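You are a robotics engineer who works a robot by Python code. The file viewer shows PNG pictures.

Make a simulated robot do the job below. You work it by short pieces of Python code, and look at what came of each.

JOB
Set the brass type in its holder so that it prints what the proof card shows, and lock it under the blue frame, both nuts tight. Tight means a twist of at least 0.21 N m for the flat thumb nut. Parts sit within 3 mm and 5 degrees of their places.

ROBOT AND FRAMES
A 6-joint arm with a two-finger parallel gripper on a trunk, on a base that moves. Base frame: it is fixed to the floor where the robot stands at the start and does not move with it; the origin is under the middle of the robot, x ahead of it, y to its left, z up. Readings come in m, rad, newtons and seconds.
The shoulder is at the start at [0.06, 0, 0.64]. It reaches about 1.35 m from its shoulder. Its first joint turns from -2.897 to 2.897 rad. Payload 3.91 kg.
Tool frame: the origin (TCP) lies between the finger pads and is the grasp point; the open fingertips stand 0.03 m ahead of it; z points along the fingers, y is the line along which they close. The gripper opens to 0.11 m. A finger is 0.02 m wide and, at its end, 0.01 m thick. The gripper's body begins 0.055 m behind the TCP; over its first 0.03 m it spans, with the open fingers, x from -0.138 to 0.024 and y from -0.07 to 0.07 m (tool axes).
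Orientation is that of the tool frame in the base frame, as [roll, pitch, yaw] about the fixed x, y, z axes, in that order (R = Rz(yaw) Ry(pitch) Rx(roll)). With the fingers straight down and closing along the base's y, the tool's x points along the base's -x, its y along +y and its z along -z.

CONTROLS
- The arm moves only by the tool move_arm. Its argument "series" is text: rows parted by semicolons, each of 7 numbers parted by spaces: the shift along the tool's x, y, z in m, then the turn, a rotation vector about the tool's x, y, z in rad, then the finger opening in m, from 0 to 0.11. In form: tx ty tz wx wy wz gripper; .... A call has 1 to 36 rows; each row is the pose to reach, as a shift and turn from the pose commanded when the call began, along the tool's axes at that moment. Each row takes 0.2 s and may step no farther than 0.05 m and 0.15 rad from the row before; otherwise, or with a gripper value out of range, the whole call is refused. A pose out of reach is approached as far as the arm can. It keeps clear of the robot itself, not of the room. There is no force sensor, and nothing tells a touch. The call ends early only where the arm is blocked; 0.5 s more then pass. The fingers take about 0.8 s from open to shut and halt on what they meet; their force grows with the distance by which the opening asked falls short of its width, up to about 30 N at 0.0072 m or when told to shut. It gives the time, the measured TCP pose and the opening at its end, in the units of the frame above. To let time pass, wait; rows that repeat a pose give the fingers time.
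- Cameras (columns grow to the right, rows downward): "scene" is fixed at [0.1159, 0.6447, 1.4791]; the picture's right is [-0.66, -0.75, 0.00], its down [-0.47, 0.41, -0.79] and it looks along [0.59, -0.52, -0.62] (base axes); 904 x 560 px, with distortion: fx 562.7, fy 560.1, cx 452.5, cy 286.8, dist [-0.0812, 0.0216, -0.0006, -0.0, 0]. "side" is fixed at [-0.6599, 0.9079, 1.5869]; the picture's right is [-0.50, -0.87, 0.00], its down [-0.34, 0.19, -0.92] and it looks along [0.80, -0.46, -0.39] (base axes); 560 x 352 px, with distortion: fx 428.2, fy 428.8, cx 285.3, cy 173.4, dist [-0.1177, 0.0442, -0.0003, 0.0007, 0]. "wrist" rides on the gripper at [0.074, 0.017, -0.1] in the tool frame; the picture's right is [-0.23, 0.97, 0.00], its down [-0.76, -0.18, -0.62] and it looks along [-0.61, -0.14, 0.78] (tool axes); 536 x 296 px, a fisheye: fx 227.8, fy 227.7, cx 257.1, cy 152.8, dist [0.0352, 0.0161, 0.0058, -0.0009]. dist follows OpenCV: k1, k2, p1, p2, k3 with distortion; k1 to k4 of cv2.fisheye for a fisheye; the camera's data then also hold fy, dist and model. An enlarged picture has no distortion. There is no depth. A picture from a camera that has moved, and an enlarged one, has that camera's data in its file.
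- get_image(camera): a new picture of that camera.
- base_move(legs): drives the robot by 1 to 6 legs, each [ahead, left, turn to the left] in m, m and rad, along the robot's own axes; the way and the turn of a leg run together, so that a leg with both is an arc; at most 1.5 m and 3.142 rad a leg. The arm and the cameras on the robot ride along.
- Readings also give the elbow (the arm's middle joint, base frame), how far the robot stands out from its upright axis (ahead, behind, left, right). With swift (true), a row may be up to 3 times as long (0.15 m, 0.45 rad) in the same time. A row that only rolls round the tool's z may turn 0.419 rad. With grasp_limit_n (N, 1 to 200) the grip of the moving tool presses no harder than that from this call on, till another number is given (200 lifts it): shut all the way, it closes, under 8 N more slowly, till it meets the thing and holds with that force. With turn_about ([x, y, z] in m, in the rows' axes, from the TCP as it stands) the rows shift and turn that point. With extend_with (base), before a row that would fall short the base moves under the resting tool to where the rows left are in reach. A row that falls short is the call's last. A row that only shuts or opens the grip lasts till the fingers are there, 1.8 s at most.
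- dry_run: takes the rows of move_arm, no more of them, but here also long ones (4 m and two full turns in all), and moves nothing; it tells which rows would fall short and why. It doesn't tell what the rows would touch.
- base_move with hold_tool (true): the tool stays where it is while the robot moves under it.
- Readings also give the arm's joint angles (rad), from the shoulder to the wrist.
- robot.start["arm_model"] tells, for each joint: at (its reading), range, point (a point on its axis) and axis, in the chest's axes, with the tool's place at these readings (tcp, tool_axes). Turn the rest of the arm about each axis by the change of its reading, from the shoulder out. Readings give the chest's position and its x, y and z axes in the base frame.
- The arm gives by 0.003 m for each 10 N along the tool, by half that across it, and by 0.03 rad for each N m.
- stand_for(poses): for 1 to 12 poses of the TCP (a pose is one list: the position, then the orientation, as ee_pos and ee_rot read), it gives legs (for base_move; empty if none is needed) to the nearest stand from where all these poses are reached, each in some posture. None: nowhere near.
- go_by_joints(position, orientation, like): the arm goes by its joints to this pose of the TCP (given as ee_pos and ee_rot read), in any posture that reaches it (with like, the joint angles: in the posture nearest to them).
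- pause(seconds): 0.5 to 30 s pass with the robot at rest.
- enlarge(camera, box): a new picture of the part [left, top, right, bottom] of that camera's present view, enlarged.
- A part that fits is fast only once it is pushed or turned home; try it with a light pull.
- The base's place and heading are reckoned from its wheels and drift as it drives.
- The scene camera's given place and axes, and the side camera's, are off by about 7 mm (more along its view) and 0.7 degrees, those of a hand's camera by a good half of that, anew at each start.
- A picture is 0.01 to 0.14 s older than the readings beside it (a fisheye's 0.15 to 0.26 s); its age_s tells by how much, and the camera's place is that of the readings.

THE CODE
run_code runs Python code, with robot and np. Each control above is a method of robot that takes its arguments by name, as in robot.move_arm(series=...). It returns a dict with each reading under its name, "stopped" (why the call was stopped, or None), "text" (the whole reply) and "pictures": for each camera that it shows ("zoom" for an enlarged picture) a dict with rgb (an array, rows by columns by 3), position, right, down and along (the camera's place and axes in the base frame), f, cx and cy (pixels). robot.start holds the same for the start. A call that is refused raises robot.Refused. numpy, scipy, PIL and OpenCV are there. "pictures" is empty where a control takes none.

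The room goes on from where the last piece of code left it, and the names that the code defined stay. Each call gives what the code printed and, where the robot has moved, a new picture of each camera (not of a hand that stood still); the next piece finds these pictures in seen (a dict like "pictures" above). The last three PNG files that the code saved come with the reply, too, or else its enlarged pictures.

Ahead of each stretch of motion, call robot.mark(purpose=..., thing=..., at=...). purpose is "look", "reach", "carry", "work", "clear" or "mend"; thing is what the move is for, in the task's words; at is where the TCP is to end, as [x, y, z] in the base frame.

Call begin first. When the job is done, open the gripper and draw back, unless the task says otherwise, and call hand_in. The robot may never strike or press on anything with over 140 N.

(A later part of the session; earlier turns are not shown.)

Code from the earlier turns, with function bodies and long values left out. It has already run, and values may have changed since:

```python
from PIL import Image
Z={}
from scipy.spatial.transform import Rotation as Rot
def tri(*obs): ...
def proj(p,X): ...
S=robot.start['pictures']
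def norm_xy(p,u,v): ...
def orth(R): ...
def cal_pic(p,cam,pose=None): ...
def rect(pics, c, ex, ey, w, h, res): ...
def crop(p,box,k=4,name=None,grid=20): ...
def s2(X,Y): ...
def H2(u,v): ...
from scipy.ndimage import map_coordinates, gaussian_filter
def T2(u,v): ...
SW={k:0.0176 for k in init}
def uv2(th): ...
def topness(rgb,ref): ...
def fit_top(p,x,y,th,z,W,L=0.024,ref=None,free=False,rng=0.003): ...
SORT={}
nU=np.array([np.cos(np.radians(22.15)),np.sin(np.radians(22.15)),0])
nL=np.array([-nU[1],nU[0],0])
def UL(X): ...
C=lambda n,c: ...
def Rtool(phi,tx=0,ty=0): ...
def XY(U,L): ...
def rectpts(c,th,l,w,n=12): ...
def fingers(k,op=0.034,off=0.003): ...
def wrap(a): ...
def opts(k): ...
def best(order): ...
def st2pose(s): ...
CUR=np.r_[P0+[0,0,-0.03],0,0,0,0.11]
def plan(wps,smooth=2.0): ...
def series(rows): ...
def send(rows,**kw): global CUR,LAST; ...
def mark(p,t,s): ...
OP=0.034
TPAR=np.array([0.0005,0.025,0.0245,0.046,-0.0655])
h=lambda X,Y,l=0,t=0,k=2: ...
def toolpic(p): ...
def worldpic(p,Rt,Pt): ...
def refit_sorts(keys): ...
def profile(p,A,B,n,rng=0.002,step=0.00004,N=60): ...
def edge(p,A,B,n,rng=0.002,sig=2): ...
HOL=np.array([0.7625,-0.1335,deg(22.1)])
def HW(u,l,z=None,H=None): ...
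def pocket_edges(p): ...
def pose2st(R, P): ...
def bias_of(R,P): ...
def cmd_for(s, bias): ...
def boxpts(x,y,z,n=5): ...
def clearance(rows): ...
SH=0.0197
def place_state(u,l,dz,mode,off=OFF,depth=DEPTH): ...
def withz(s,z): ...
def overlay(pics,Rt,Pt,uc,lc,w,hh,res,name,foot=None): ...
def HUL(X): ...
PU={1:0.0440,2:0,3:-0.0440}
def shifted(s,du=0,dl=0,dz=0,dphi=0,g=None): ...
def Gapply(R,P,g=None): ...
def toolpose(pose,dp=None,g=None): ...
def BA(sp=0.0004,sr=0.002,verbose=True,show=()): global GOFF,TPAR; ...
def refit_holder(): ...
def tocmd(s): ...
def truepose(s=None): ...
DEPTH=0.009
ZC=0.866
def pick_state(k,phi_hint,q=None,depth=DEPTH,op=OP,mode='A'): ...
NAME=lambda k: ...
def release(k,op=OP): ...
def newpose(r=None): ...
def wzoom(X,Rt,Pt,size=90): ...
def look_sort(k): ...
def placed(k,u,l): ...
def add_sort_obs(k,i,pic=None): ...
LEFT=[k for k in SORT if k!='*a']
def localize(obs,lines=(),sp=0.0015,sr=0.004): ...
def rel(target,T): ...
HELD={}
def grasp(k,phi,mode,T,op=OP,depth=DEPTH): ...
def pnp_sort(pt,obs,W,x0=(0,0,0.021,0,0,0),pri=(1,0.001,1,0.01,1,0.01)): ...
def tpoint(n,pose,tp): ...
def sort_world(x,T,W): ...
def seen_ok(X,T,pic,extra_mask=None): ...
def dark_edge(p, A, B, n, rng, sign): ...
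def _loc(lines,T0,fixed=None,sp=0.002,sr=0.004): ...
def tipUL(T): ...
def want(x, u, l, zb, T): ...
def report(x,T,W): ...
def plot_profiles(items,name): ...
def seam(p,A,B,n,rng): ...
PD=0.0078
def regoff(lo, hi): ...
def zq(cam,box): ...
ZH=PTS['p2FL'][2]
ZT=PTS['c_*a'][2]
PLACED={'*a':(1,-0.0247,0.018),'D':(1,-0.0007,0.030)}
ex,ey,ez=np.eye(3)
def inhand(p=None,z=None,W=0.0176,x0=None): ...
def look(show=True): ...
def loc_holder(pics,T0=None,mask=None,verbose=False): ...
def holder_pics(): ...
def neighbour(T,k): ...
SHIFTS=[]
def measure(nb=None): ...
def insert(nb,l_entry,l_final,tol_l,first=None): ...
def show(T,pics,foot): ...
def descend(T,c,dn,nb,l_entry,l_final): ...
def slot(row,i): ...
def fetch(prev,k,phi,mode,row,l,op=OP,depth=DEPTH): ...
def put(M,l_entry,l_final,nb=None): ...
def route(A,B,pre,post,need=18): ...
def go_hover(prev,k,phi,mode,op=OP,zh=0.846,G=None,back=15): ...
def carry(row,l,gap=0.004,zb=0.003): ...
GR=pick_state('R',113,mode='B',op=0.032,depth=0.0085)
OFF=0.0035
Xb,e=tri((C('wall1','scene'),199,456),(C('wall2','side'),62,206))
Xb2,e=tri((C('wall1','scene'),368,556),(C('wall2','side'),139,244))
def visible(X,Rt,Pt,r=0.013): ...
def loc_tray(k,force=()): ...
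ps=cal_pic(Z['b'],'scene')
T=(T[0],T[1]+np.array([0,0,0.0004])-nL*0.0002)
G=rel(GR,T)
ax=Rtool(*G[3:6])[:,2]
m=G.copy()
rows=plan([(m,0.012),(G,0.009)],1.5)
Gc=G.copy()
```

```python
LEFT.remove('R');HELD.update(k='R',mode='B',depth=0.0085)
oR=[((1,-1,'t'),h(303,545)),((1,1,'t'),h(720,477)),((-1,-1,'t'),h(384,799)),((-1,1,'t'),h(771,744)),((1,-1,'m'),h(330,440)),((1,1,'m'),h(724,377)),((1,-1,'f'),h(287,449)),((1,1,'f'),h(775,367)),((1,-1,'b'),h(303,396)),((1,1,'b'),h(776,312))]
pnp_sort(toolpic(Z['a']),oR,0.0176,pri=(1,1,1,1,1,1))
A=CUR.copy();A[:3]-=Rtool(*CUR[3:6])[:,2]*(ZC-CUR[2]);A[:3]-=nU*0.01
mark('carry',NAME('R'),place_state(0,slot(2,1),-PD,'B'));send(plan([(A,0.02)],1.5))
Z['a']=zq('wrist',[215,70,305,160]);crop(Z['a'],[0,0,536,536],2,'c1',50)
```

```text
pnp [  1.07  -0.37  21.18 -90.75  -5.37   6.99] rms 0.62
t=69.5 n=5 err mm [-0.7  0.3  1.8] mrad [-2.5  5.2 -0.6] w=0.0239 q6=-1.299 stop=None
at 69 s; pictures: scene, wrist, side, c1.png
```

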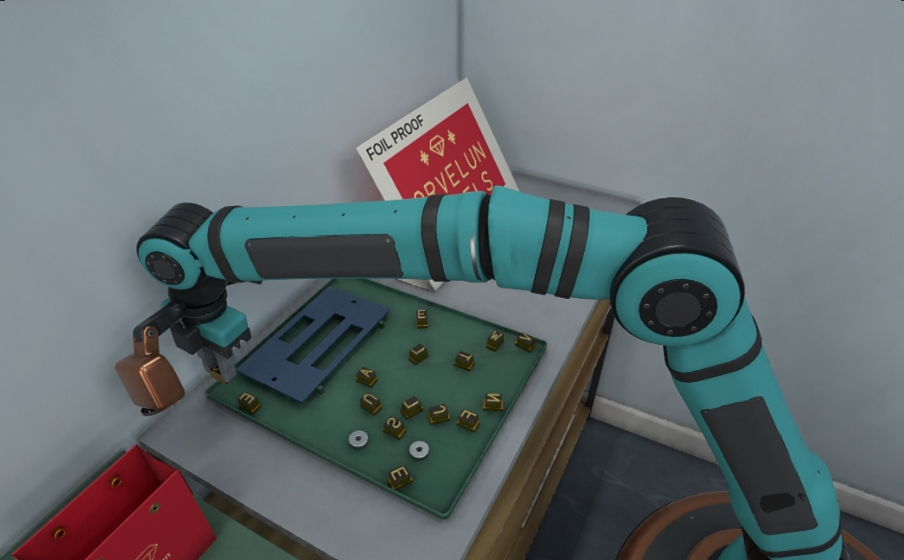

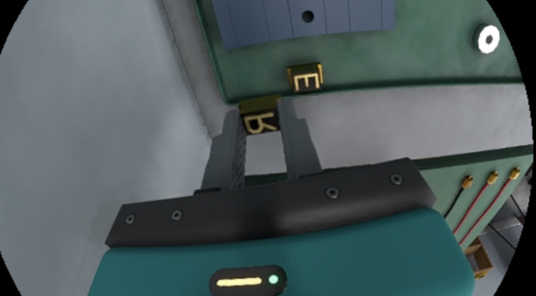

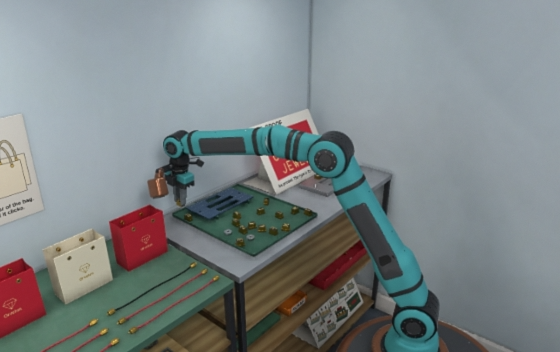

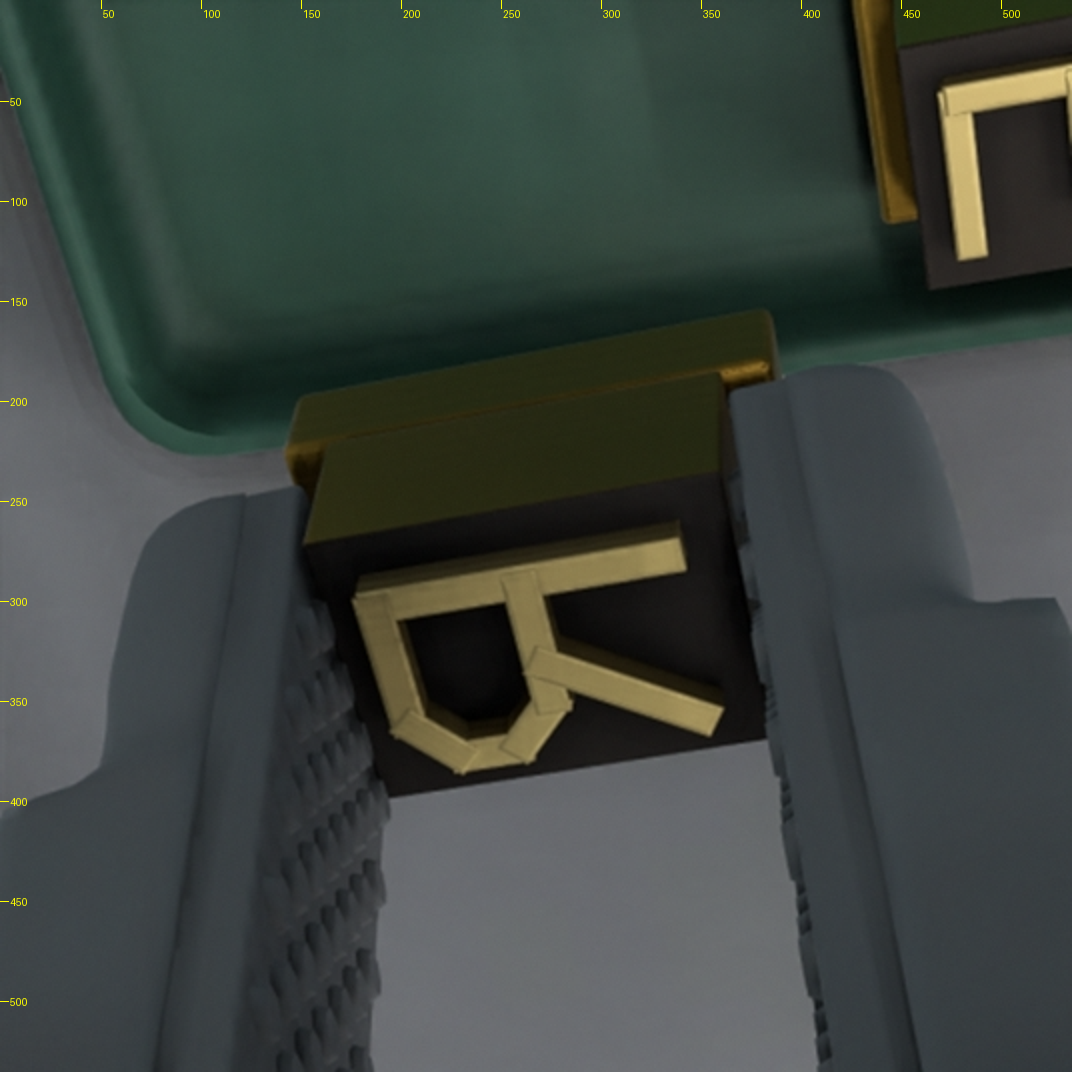

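```python
oR=[((1,-1,'t'),h(304,545)),((1,1,'t'),h(720,470)),((-1,-1,'t'),h(386,799)),((-1,1,'t'),h(772,738)),((1,-1,'m'),h(327,440)),((1,1,'m'),h(721,372)),((1,-1,'f'),h(284,449)),((1,1,'f'),h(771,362)),((1,-1,'b'),h(299,398)),((1,1,'b'),h(770,308))]
xR=pnp_sort(toolpic(Z['a']),oR,0.0176,pri=(1,1,1,1,1,1));HELD.update(x=xR,row=2,l=slot(2,1))
def hover_for(x,u,l,zb):
    Rs=Rtool(HOL[2]+(-np.pi/2 if HELD['mode']=='A' else np.pi/2));R=Rs@Rot.from_rotvec(x[3:]).as_matrix().T
    s=pose2st(R,HW(u,l,ZH+zb+SH)-R@x[:3]);s[3]=HOL[2]+wrap(s[3]-HOL[2]);return tocmd(np.r_[s,0])
x=xR.copy();x[3]*=0.85;x[4]=0
Hv=hover_for(x,0,slot(2,1)+0.005,0.004);print(Hv)
rows,c=route(CUR.copy(),withz(Hv,ZC),[],[(withz(Hv,0.848),0.014),(Hv,0.007)]);assert c['back']>5
send(rows);pics=holder_pics();crop(Z['wa'],[0,0,536,536],2,'c1',50)
```

```text
pnp [  1.12  -0.28  21.47 -72.99  -8.39   2.21] rms 0.71
[ 0.7744 -0.1621  0.834   1.958   0.0634  0.0007  0.    ]
22 rows, bow 0.04 {'card': 24, 'back': 28, 'right': 146}
t=74.9 n=22 err mm [-0.8  1.8  2.4] mrad [-1.5  0.3  1.6] w=0.0239 q6=-2.203 stop=None
at 75 s; pictures: scene, wrist, side, c1.png
```

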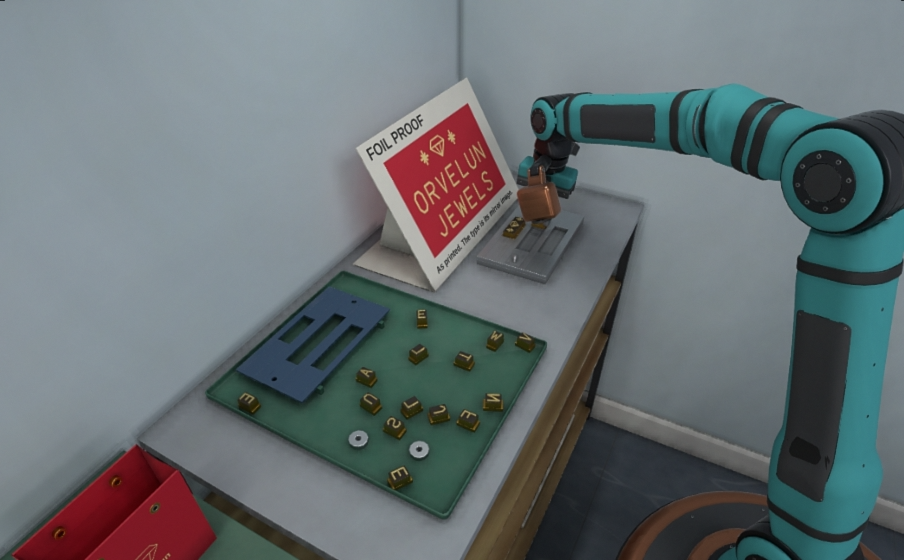

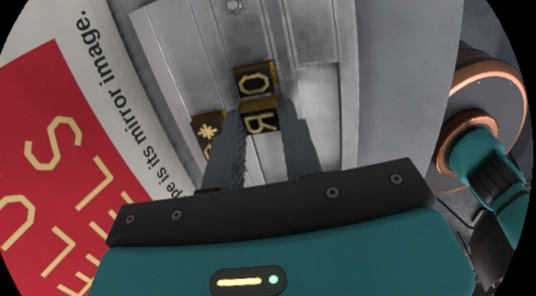

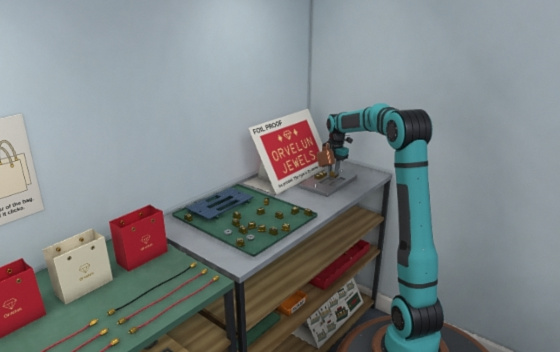

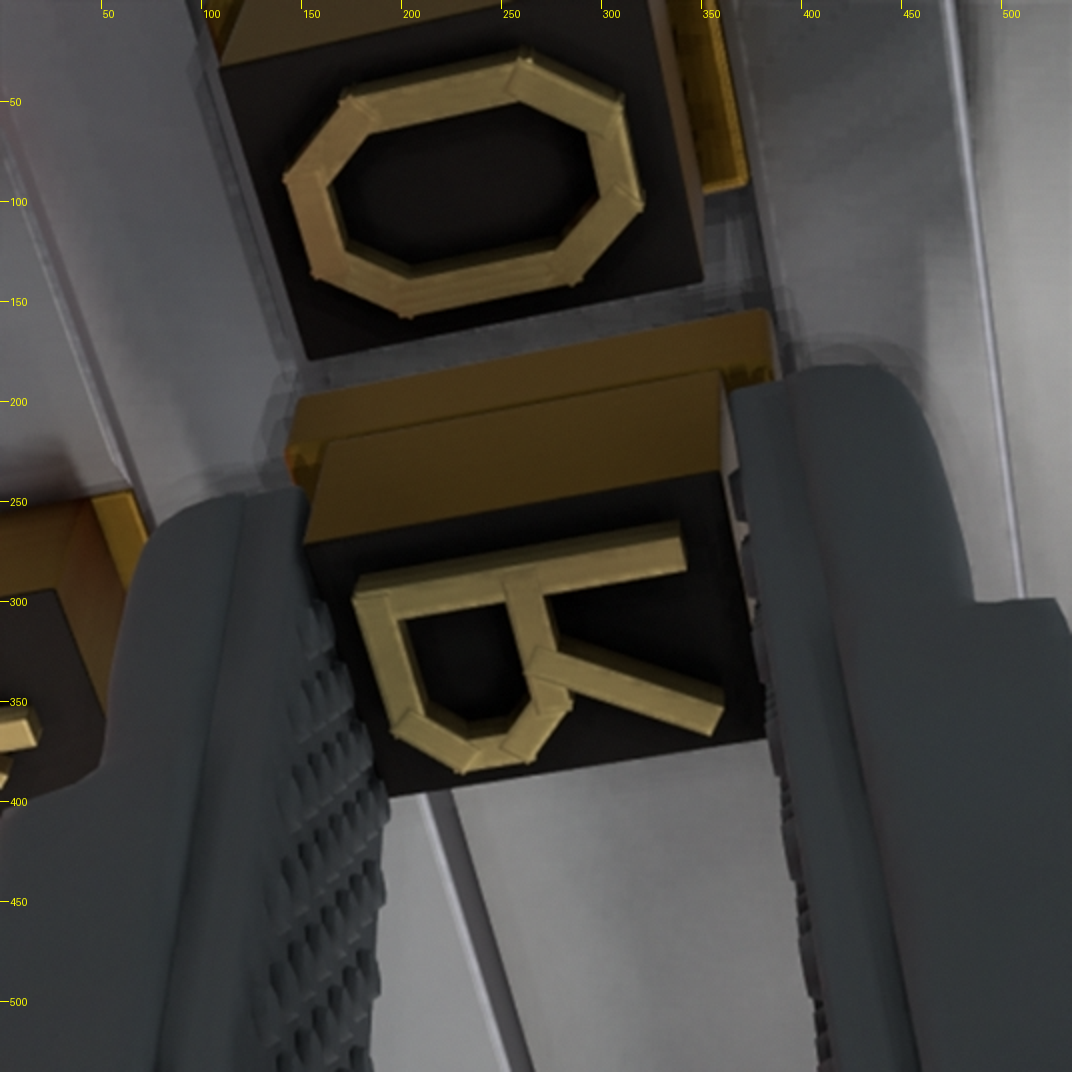

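```python
xR[4]=0;HELD['x']=xR
M=measure('O');put(M,slot(2,1)+0.003,slot(2,1)+0.0003)
```

```text
shift mm [-0.34 -0.01  1.98] mrad [-0.5  0.2 -1.3] n 32 rms 0.07
foot centre [ -0.55 -32.1    5.98] yaw mrad -1.3 z [6.2 5.8 5.8 6.1]
  neighbour O [ -0.28 -54.49] deg 0.4 score 0.47
t=76.2 n=5 err mm [-1.   1.1  0.9] mrad [-1.7  3.5  0.3] w=0.0239 q6=-2.208 stop=None
  shift mm [-0.84  0.43  1.61] mrad [-0.4  0.2 -2.3] n 32 rms 0.06
foot centre [ -0.44 -32.89  -3.09] yaw mrad -1.0 z [-2.9 -3.3 -3.3 -2.9]
t=77.0 n=3 err mm [-1.3  1.7  1.7] mrad [-1.7  3.5 -0.7] w=0.0239 q6=-2.21 stop=None
  shift mm [-1.23  1.66  2.95] mrad [-0.3  0.1 -3. ] n 31 rms 0.06
foot centre [ -0.03 -34.91  -6.55] yaw mrad -0.7 z [-6.4 -6.7 -6.7 -6.4]
  in hand x [1.4  0.64] far [ 0.37 -0.61] shoulder,bottom 0.33 -0.22
SEATED
at 77 s; pictures: scene, wrist, side, c3.png
```

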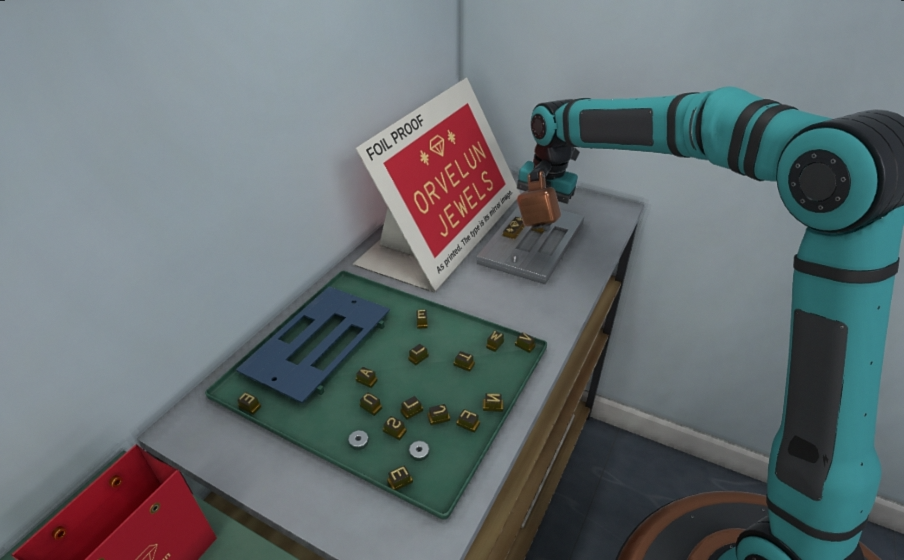

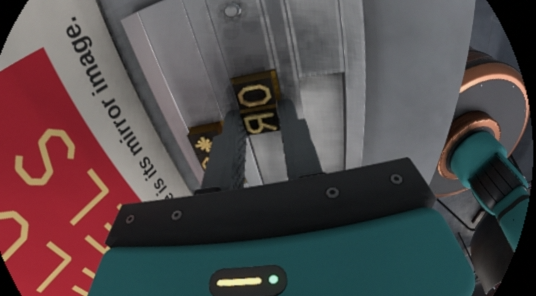

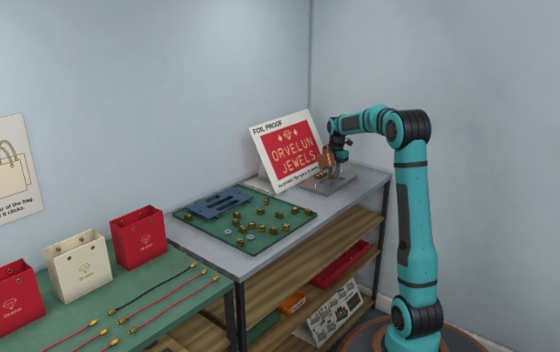

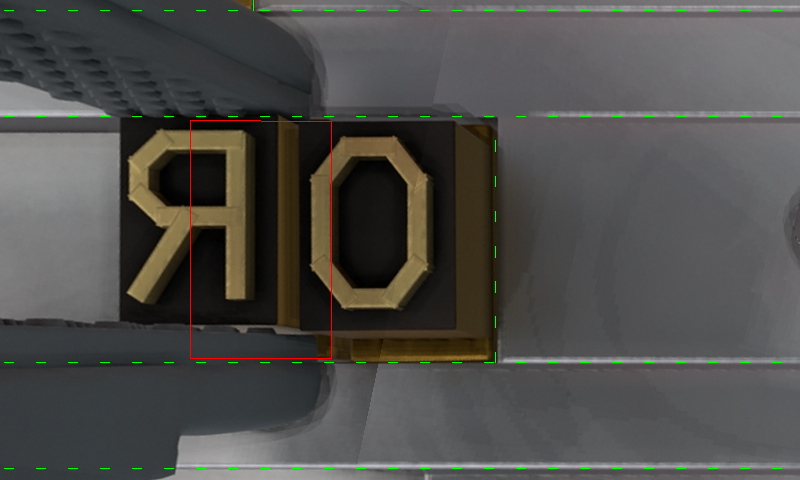

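```python
PLACED['O']=(2,-0.0545,0.018);PLACED['R']=(2,-0.0347,0.018)
def cycle(prev,k,phi,mode,row,i,nb,op=OP,depth=DEPTH,last=False):
    l=slot(row,i);l0=max(l,PLACED[nb][1]+0.018) if nb else l
    go_hover(prev,k,phi,mode,op);T=loc_tray(k);grasp(k,phi,mode,T,op,depth);x=HELD['x']=inhand()
    assert abs(abs(x[0])-OFF)<0.0018
    carry(row,l0,0.0045,0.0025);HELD['l']=l
    M=measure(nb);T,c,dn=M[:3]
    if last: show(T,M[3],M[4]);return M
    ok=put((T,c,0),l0+dn+0.0024,l-0.0009);assert ok
    PLACED[k]=(row,SHIFTS[-1][2][1]+0.0003,0.018)
cycle('R','V',101,'B',2,2,'R')
```

```text
t=77.5 n=1 err mm [-1.5  1.   1.1] mrad [ 0.7  5.5 -1.7] w=0.0338 q6=-2.208 stop=None
14 rows, bow 0 {'card': 74, 'back': 274, 'right': 141}
t=81.1 n=14 err mm [0.4 2.8 1.1] mrad [-1.6 -0.4  1. ] w=0.0338 q6=-1.522 stop=None
  V [-0.  -1.  10.6] 0.69;  loc mrad/mm [-0.74 -0.76  1.06 -0.03  1.    0.08] res [0. 0.]
t=83.7 n=7 err mm [-0.   1.3  0.6] mrad [-3.2  2.6  2. ] w=0.0237 q6=-1.527 stop=None
  in hand x [5.5 1.3] far [-0.01  0.41] shoulder,bottom 0.83 -0.39
16 rows, bow 0 {'card': 77, 'back': 269, 'right': 168}
t=87.9 n=16 err mm [0.3 2.2 2.8] mrad [-2.7 -2.4 -3.2] w=0.0237 q6=-2.145 stop=None
  shift mm [-0.23  0.7   0.96] mrad [ 0.2 -1.  -4.5] n 26 rms 0.19
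foot centre [ -0.02 -11.47   3.46] yaw mrad -7.5 z [3.4 3.5 3.5 3.4]
  neighbour R [  0.33 -36.08] deg 0.1 score 0.54
t=89.3 n=5 err mm [-0.9  1.3  1.7] mrad [ 1.1 -0.8 -3.7] w=0.0237 q6=-2.161 stop=None
  shift mm [-0.3  -0.15  1.52] mrad [-0.7 -1.7 -3.3] n 29 rms 0.18
foot centre [ -0.37 -16.48  -3.17] yaw mrad 1.2 z [-3.2 -3.1 -3.2 -3.2]
t=90.2 n=3 err mm [-1.2  1.5  1.5] mrad [-0.6  0.6 -2.5] w=0.0237 q6=-2.162 stop=None
  shift mm [-0.06 -0.02  1.5 ] mrad [ 0.1 -1.1 -2.5] n 29 rms 0.18
foot centre [  0.27 -20.05  -8.  ] yaw mrad 0.8 z [-8. -8. -8. -8.]
  in hand x [1.24 1.28] far [-0.34 -0.31] shoulder,bottom -0.77 -0.45
CHECK
Traceback (most recent call last):
  File "code56", line 12, in <module>
    cycle('R','V',101,'B',2,2,'R')
    ~~~~~^^^^^^^^^^^^^^^^^^^^^^^^^
  File "code56", line 10, in cycle
    ok=put((T,c,0),l0+dn+0.0024,l-0.0009);assert ok
                                                 ^^
AssertionError
at 90 s; pictures: scene, wrist, side, c3.png
```

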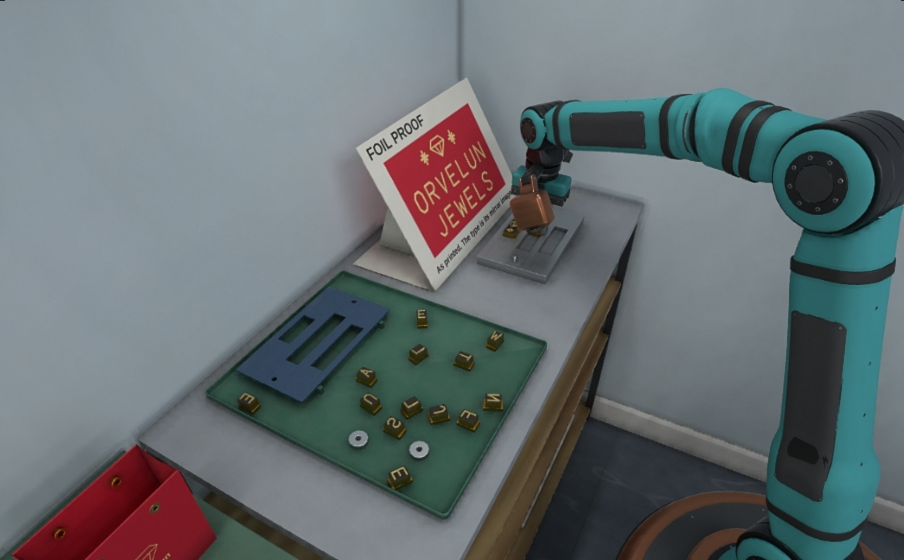

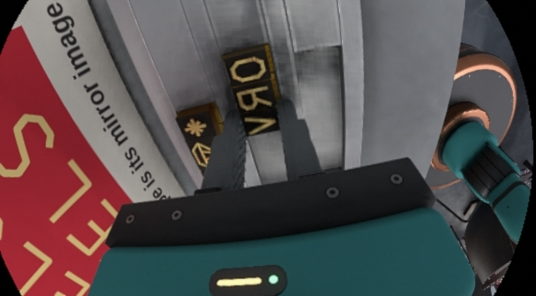

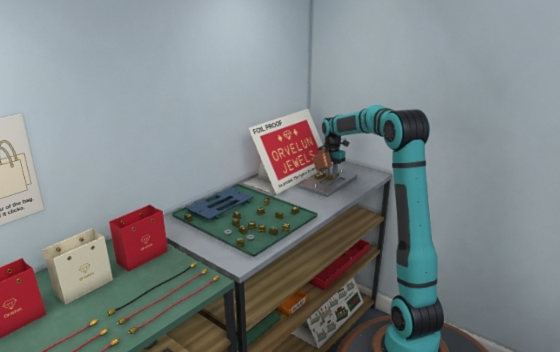

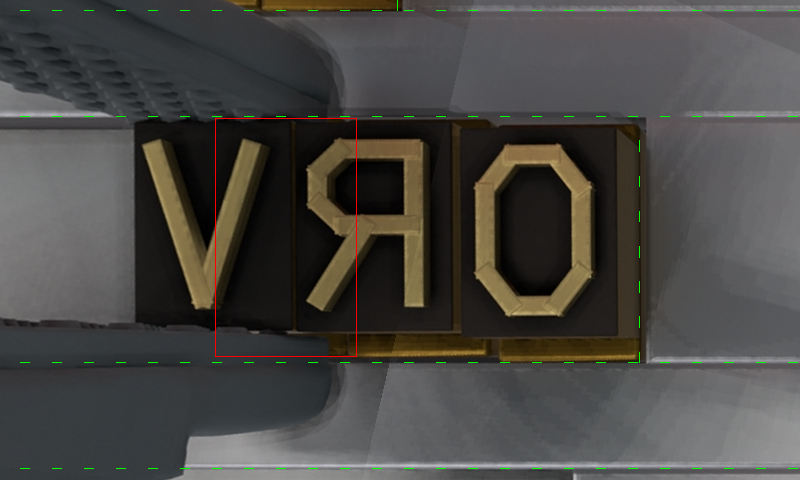

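```python
PLACED['O']=(2,-0.0551,0.018);PLACED['R']=(2,-0.0366,0.018);PLACED['V']=(2,-0.0183,0.018)
def inhand(p=None,z=None,W=0.0176,x0=None):
    p=toolpic(p or zq('wrist',[215,70,305,160]));Z['ih']=p
    z=0.03-HELD['depth'] if z is None else z
    x=(-OFF if HELD['mode']=='A' else OFF) if x0 is None else x0
    G=[]
    for y0 in np.arange(-0.0105,0.0101,0.0015):
        s,v=profile(p,np.array([x+W/2,y0,z]),np.array([x+W/2,y0+0.0008,z]),ex,0.0045,0.00004,12);c=(v[:,2]+3)/(v.sum(1)+9)
        g=np.maximum(-gaussian_filter(c,4,order=1),0);G.append(g/g.max())
    G=np.array(G);sc=np.percentile(G,25,axis=0)+0.5*G.mean(0);i=np.argmax(sc);x=x+s[i]
    far=[edge(p,np.array([x-W/2,y0,z]),np.array([x-W/2,y1,z]),ex,0.0012)[0] for y0,y1 in((-0.0108,-0.0102),(0.0102,0.0108))]
    print('  in hand x',round(x*1000,2),'quality',round(sc[i],2),'far',(np.array(far)*1000).round(2))
    return np.array([x,0.0001,z,0,0,0.003])
inhand(Z['wa']);inhand(Z['h3a'],x0=-0.0035)
cycle('V','E1',112,'B',2,3,'V')
```

```text
in hand x 1.24 quality 1.48 far [-0.32 -0.29]
  in hand x -2.88 quality 1.5 far [0.03 0.06]
t=90.8 n=1 err mm [-0.9  1.7  1.1] mrad [ 2.1  1.8 -2.5] w=0.0344 q6=-2.164 stop=None
21 rows, bow 0.02 {'card': 24, 'back': 48, 'right': 160}
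t=96.1 n=21 err mm [-1.7  0.9  1.3] mrad [0.3 1.  1. ] w=0.0344 q6=-1.29 stop=None
  E1 [ 0.1 -1.1 -0.8] 0.67;  loc mrad/mm [ 0.46 -0.51  1.12 -0.1   0.86  0.56] res [-0.1  0.1]
t=98.7 n=7 err mm [-1.3  0.9  1.7] mrad [ 3.1 -3.3  2.1] w=0.0236 q6=-1.292 stop=None
  in hand x 3.36 quality 1.5 far [-0.32 -0.37]
23 rows, bow 0.02 {'card': 27, 'back': 48, 'right': 185}
t=104.3 n=23 err mm [-1.1  2.1  0.4] mrad [ 3.3 -1.   3.8] w=0.0236 q6=-2.14 stop=None
  shift mm [ 0.18 -0.58  0.94] mrad [2.  2.7 2.9] n 24 rms 0.18
foot centre [-0.21  3.71  3.43] yaw mrad -0.1 z [3.4 3.4 3.4 3.5]
  neighbour V [  0.5  -18.22] deg 0.2 score 0.6
t=105.8 n=5 err mm [-0.   1.3  1.5] mrad [ 3.3 -1.   3.7] w=0.0236 q6=-2.14 stop=None
  shift mm [0.46 0.03 1.21] mrad [2.1 2.8 2.4] n 24 rms 0.19
foot centre [ 0.45  2.68 -3.5 ] yaw mrad -0.5 z [-3.5 -3.6 -3.5 -3.4]
t=106.6 n=3 err mm [-0.6  3.2  2.9] mrad [ 3.3 -1.   3.2] w=0.0236 q6=-2.147 stop=None
  shift mm [0.2  0.94 2.83] mrad [2.9 1.3 1.2] n 24 rms 0.13
foot centre [ 0.13 -1.12 -6.68] yaw mrad -1.2 z [-6.7 -6.7 -6.7 -6.7]
  in hand x 3.38 quality 1.49 far [-0.28 -0.27]
SEATED
at 107 s; pictures: scene, wrist, side, c3.png
```

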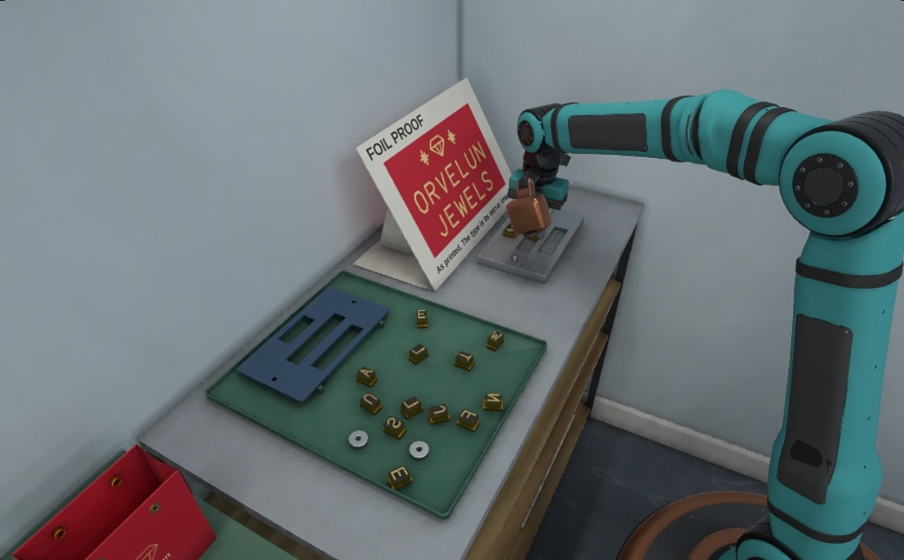

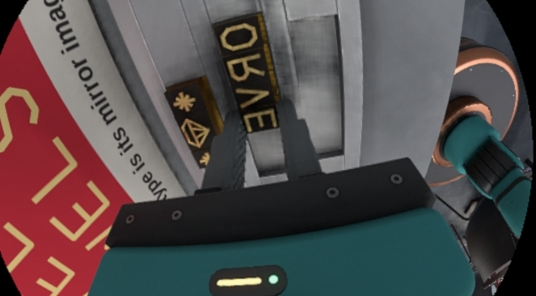

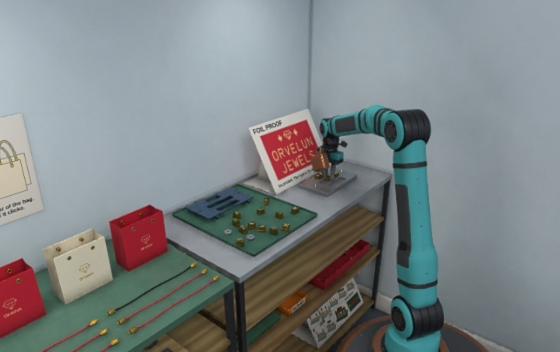

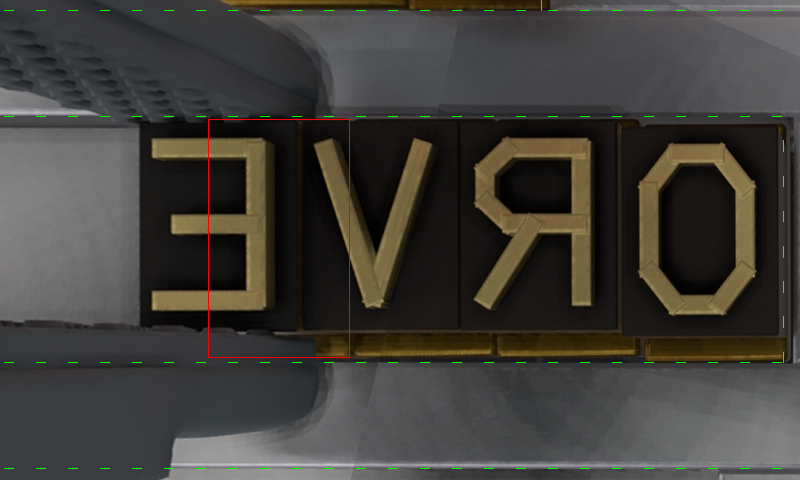

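```python
cycle('E1','L1',5,'B',2,4,'E1')
```

```text
t=107.2 n=1 err mm [-0.4  3.3  2.5] mrad [0.3 1.  3.2] w=0.0347 q6=-2.145 stop=None
20 rows, bow 0 {'card': 31, 'back': 131, 'right': 178}
t=112.0 n=20 err mm [ 1.   2.9 -0.6] mrad [ 0.8 -1.4  0.4] w=0.0347 q6=0.333 stop=None
  L1 [-0.7 -0.9  2. ] 0.76;  T [-0.8 -1.1 -5.2] 0.75;  A [-0.7 -0.8 -5.1] 0.66;  U [-0.8 -0.6 -3.9] 0.64;  loc mrad/mm [ 0.06 -1.82 -0.14  0.77  0.88 -0.37] res [-0.   0.2 -0.  -0.4  0.3 -0.2 -0.2  0.2]
t=114.4 n=7 err mm [-0.3  0.6  2. ] mrad [-3.8  4.2 -0.7] w=0.0237 q6=0.332 stop=None
  in hand x 4.04 quality 1.5 far [-0.21 -0.37]
22 rows, bow 0 {'card': 37, 'back': 132, 'right': 203}
t=119.9 n=22 err mm [0.9 2.  3.1] mrad [-0.6 -4.8 -2.2] w=0.0237 q6=-2.108 stop=None
  shift mm [ 0.32 -0.3   0.98] mrad [-0.8 -0.3 -0. ] n 16 rms 0.15
foot centre [ 0.08 21.26  3.48] yaw mrad -3.0 z [3.5 3.5 3.5 3.5]
  neighbour E1 [ 0.56 -0.64] deg 0.5 score 0.38
t=121.2 n=5 err mm [-2.1  2.7  1. ] mrad [ 0.1 -1.2  3.7] w=0.0237 q6=-2.119 stop=None
  shift mm [0.3  0.93 1.97] mrad [-0.1  0.5  2.3] n 17 rms 0.15
foot centre [ 0.42 20.93 -2.73] yaw mrad 2.4 z [-2.7 -2.7 -2.7 -2.7]
t=122.0 n=3 err mm [-0.7  2.9  1.7] mrad [ 3.1 -3.3 -1.9] w=0.0237 q6=-2.119 stop=None
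  shift mm [0.22 1.57 2.06] mrad [ 0.  -1.3 -0.3] n 17 rms 0.08
foot centre [ 0.21 16.51 -7.44] yaw mrad -2.6 z [-7.5 -7.4 -7.4 -7.5]
  in hand x 3.78 quality 1.49 far [-0.09 -0.15]
SEATED
at 122 s; pictures: scene, wrist, side, c3.png
```

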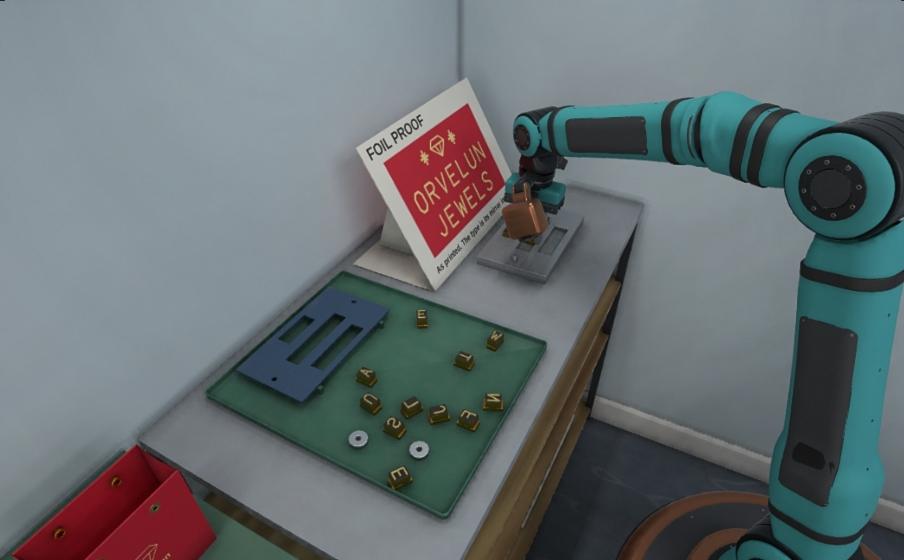

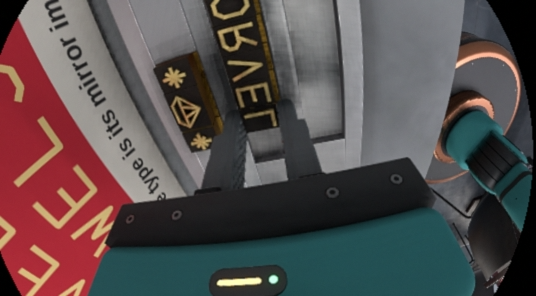

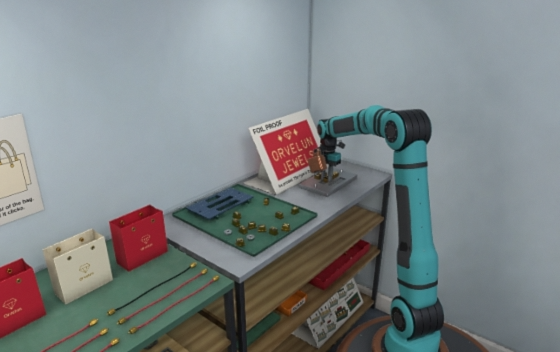

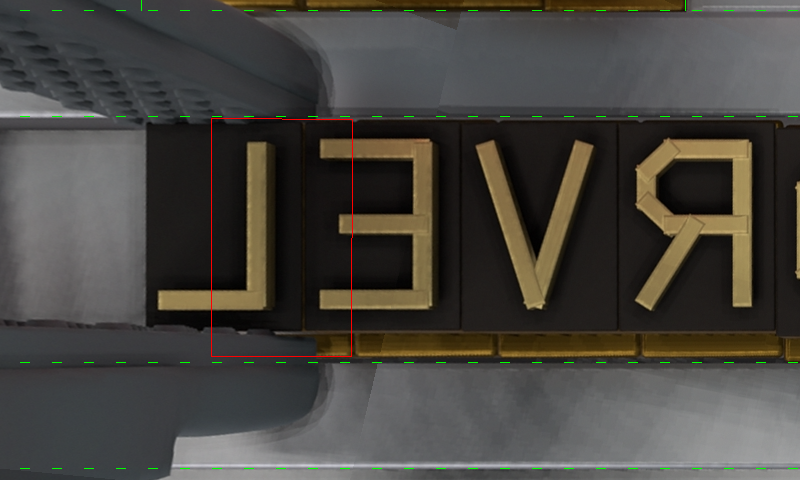

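```python
PLACED['L1']=(2,0.0172,0.018)
cycle('L1','U',103,'A',2,5,'L1')
```

```text
t=122.5 n=1 err mm [-1.8  1.   1.3] mrad [ 2.4 -1.4 -3.9] w=0.0346 q6=-2.119 stop=None
17 rows, bow 0 {'card': 66, 'back': 210, 'right': 196}
t=126.9 n=17 err mm [-0.3  1.2  0.4] mrad [-0.8 -3.4  2. ] w=0.0346 q6=-1.19 stop=None
  U [-1.7 -0.9 -7.1] 0.74;  A [-1.4 -1.2 -4.2] 0.73;  L2 [-1.7 -0.8  3.1] 0.79;  J [-1.8 -0.8 -3.4] 0.76;  loc mrad/mm [-0.44 -2.43  2.07  1.43  1.   -0.09] res [-0.9 -0.   1.1  0.6  0.  -0.4  0.4  0.1]
t=129.2 n=7 err mm [0.  1.6 1.6] mrad [-8.1  1.3  3. ] w=0.0238 q6=-1.189 stop=None
  in hand x -4.84 quality 1.5 far [-0.27 -0.29]
31 rows, bow 0.02 {'card': 22, 'back': 173, 'right': 183}
t=136.3 n=31 err mm [-0.2  0.9  1.5] mrad [2.3 4.2 1.2] w=0.0238 q6=1.051 stop=None
  shift mm [ 1.25 -0.2   2.41] mrad [ 0.6 -1.  -0.1] n 24 rms 0.18
foot centre [ 1.23 39.05  4.91] yaw mrad -3.1 z [4.9 4.9 4.9 4.9]
t=137.5 n=5 err mm [-0.5  2.2  2.1] mrad [ 3.1  2.1 -1.9] w=0.0238 q6=1.049 stop=None
  shift mm [0.12 1.35 3.43] mrad [ 1.5 -1.9 -2.2] n 24 rms 0.2
foot centre [-0.43 39.49 -1.28] yaw mrad -2.1 z [-1.2 -1.3 -1.3 -1.2]
on the rim
t=138.3 n=3 err mm [-1.   2.3  2.1] mrad [ 2.2  4.2 -4. ] w=0.0238 q6=1.047 stop=None
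  shift mm [-0.72  1.86  1.73] mrad [ 1.3 -1.6 -3.6] n 25 rms 0.21
foot centre [-0.38 38.39 -2.98] yaw mrad -1.4 z [-2.9 -3.  -3.  -3. ]
t=139.1 n=3 err mm [-1.2  3.7  3.5] mrad [ 4.8  8.5 -4.4] w=0.0238 q6=1.04 stop=None
  shift mm [-1.03  3.33  4.22] mrad [ 1.7 -0.5 -4.8] n 26 rms 0.2
foot centre [ 0.23 35.42 -5.51] yaw mrad -1.2 z [-5.5 -5.5 -5.5 -5.5]
  in hand x -4.94 quality 1.48 far [-0.17 -0.64]
CHECK
Traceback (most recent call last):
  File "code59", line 2, in <module>
    cycle('L1','U',103,'A',2,5,'L1')
    ~~~~~^^^^^^^^^^^^^^^^^^^^^^^^^^^
  File "code56", line 10, in cycle
    ok=put((T,c,0),l0+dn+0.0024,l-0.0009);assert ok
                                                 ^^
AssertionError
at 139 s; pictures: scene, wrist, side, c3.png
```

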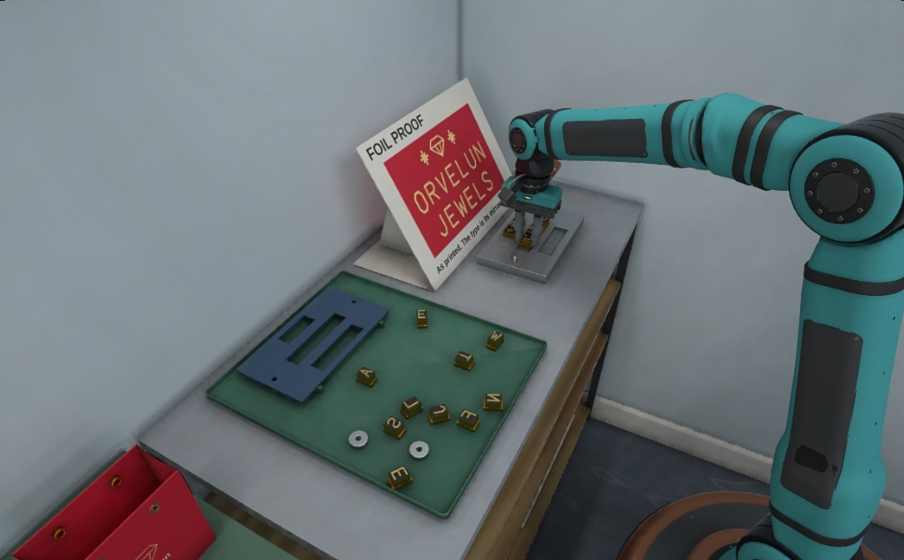

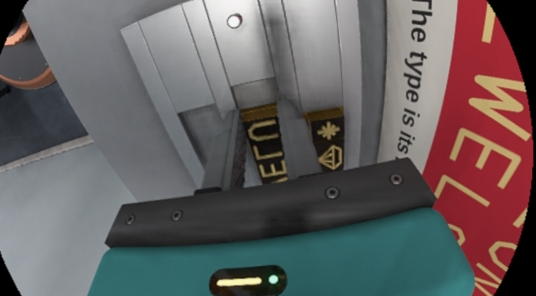

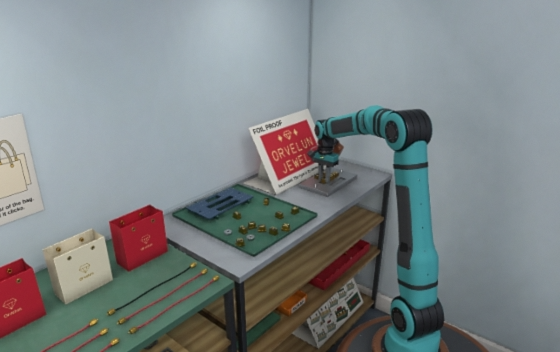

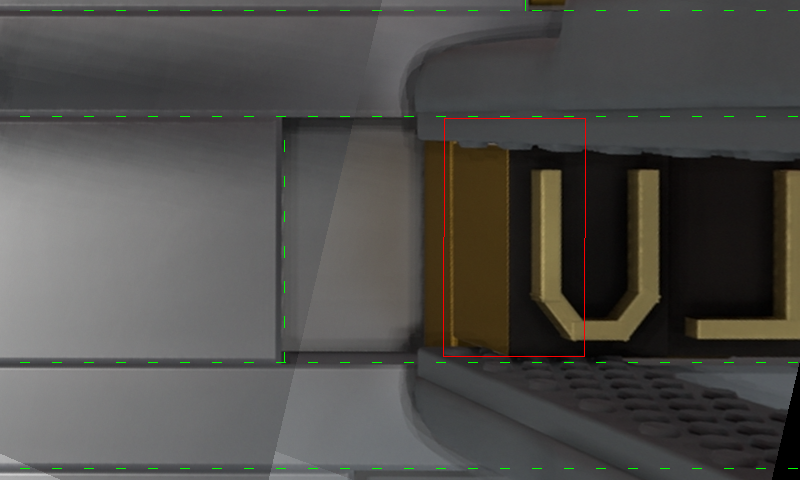

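```python
Z['sb']=zq('scene',[455,190,605,284]);crop(Z['sb'],[280,150,580,420],4,'c2',50);crop(Z['wa'],[0,0,536,536],2,'c1',50)
```

```text
at 139 s; pictures: c2.png, c1.png
```

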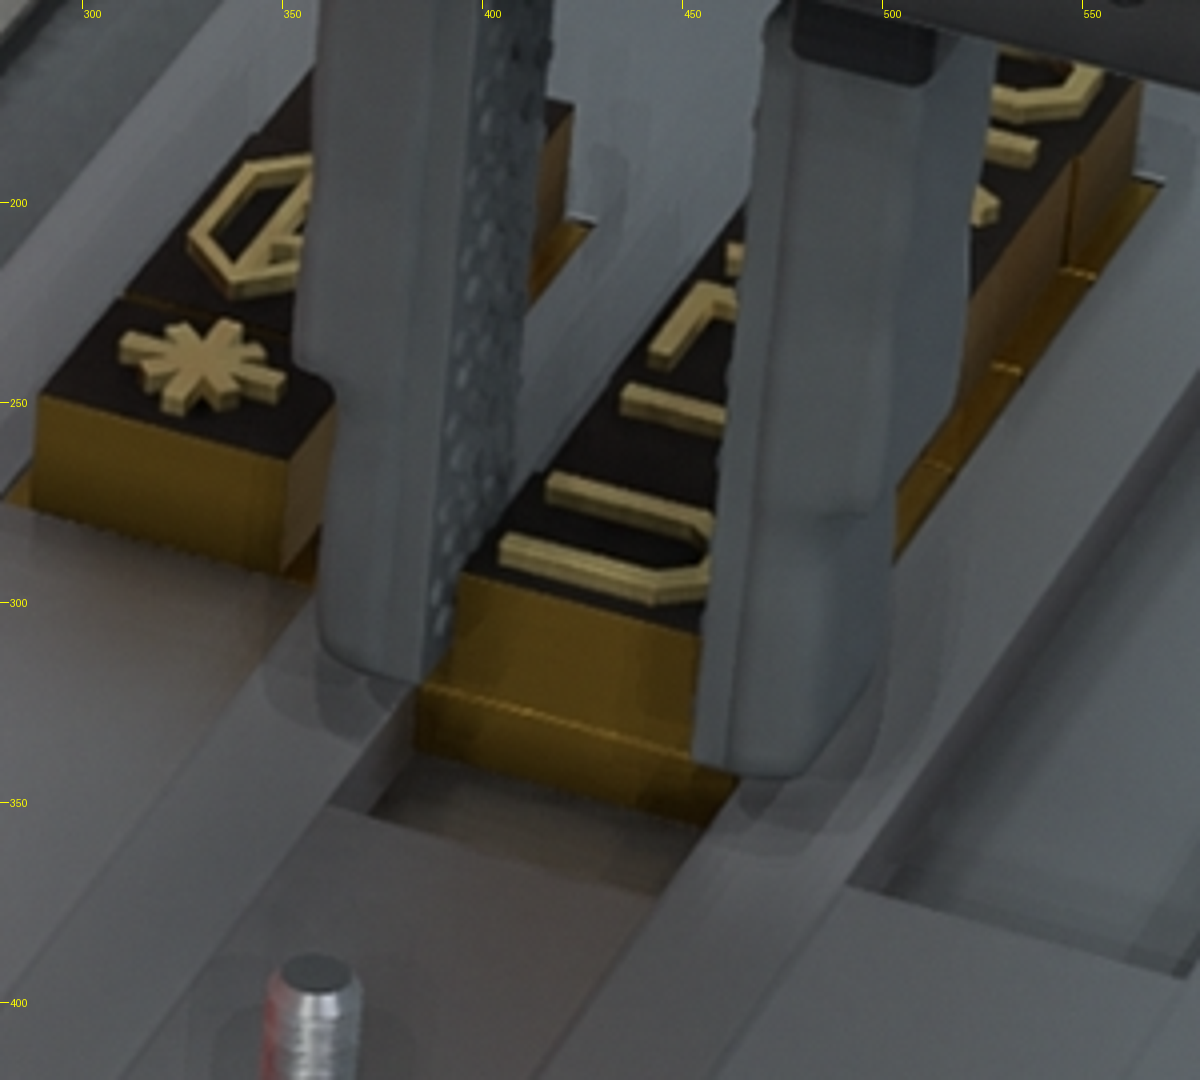

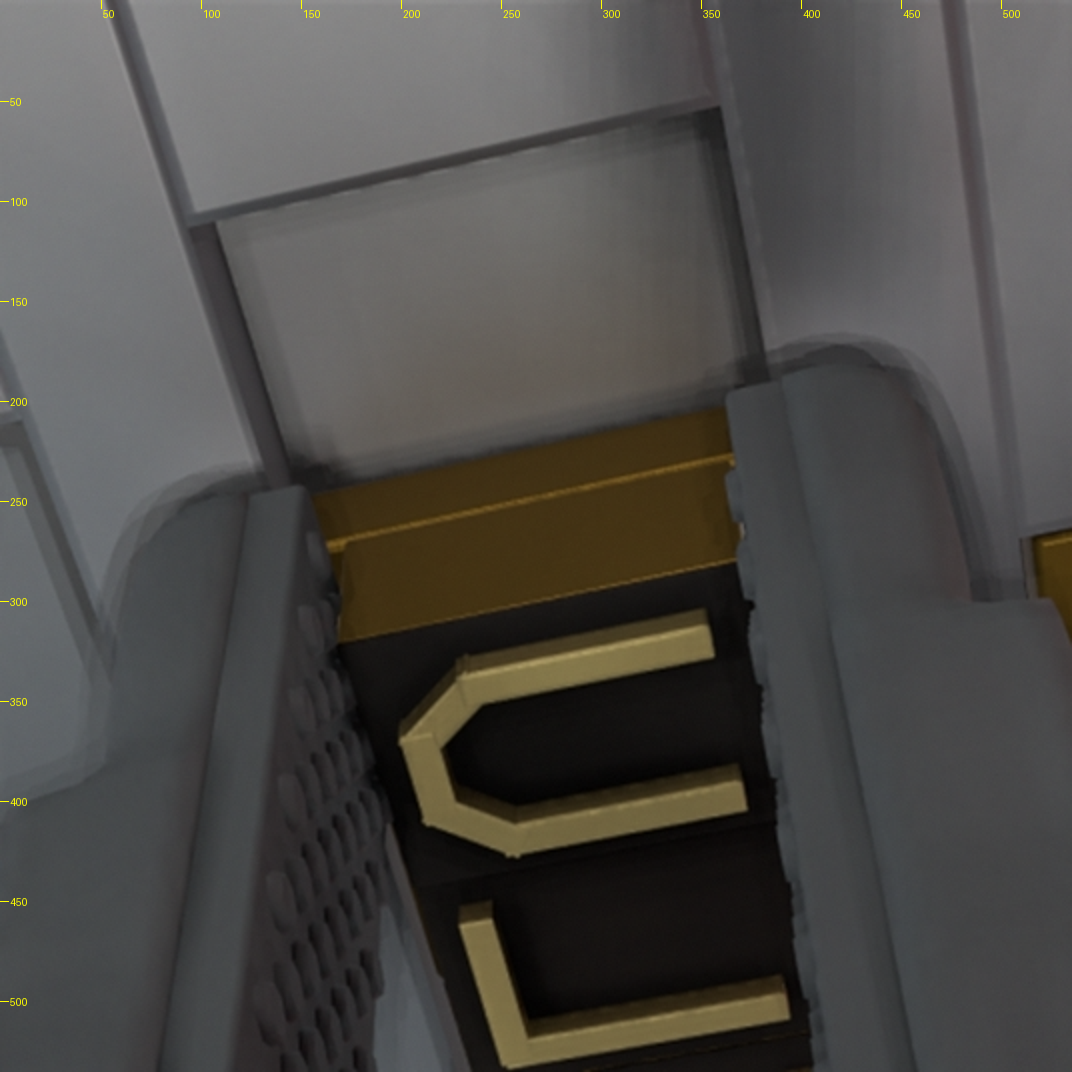

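```python
PLACED['U']=(2,0.0354,0.018)
M=cycle('U','N',-44,'A',2,6,'U',last=True)
```

```text
t=139.7 n=1 err mm [-0.1  1.2  2.4] mrad [1.7 2.9 4.6] w=0.0345 q6=1.031 stop=None
15 rows, bow 0 {'card': 74, 'back': 259, 'right': 176}
t=143.7 n=15 err mm [ 0.4 -0.3 -0.1] mrad [-0.3  3.4 -4.9] w=0.0345 q6=1.299 stop=None
  N [-0.5  0.   4. ] 0.67;  F [-0.5  0.2  9.1] 0.75;  J [-0.5  0.3 -0.9] 0.79;  L2 [-0.4  0.5  2. ] 0.71;  loc mrad/mm [ 0.14  0.56 -1.68  0.71 -0.28 -0.62] res [ 0.2  0.  -0.4 -0.1  0.1 -0.2  0.1  0.2]
t=145.9 n=7 err mm [0.  1.  3.3] mrad [0.3 5.5 3.4] w=0.0236 q6=1.292 stop=None
  in hand x -2.04 quality 1.49 far [-0.18 -0.27]
17 rows, bow 0 {'card': 77, 'back': 259, 'right': 199}
t=149.8 n=17 err mm [-0.9  0.3  2.6] mrad [-0.  -3.5  1.2] w=0.0236 q6=1.07 stop=None
  shift mm [0.26 0.68 2.34] mrad [ 0.4 -0.9  0.3] n 13 rms 0.05
foot centre [ 0.63 58.43  4.84] yaw mrad -2.7 z [4.9 4.8 4.8 4.9]
at 150 s; pictures: scene, wrist, side, c3.png
```

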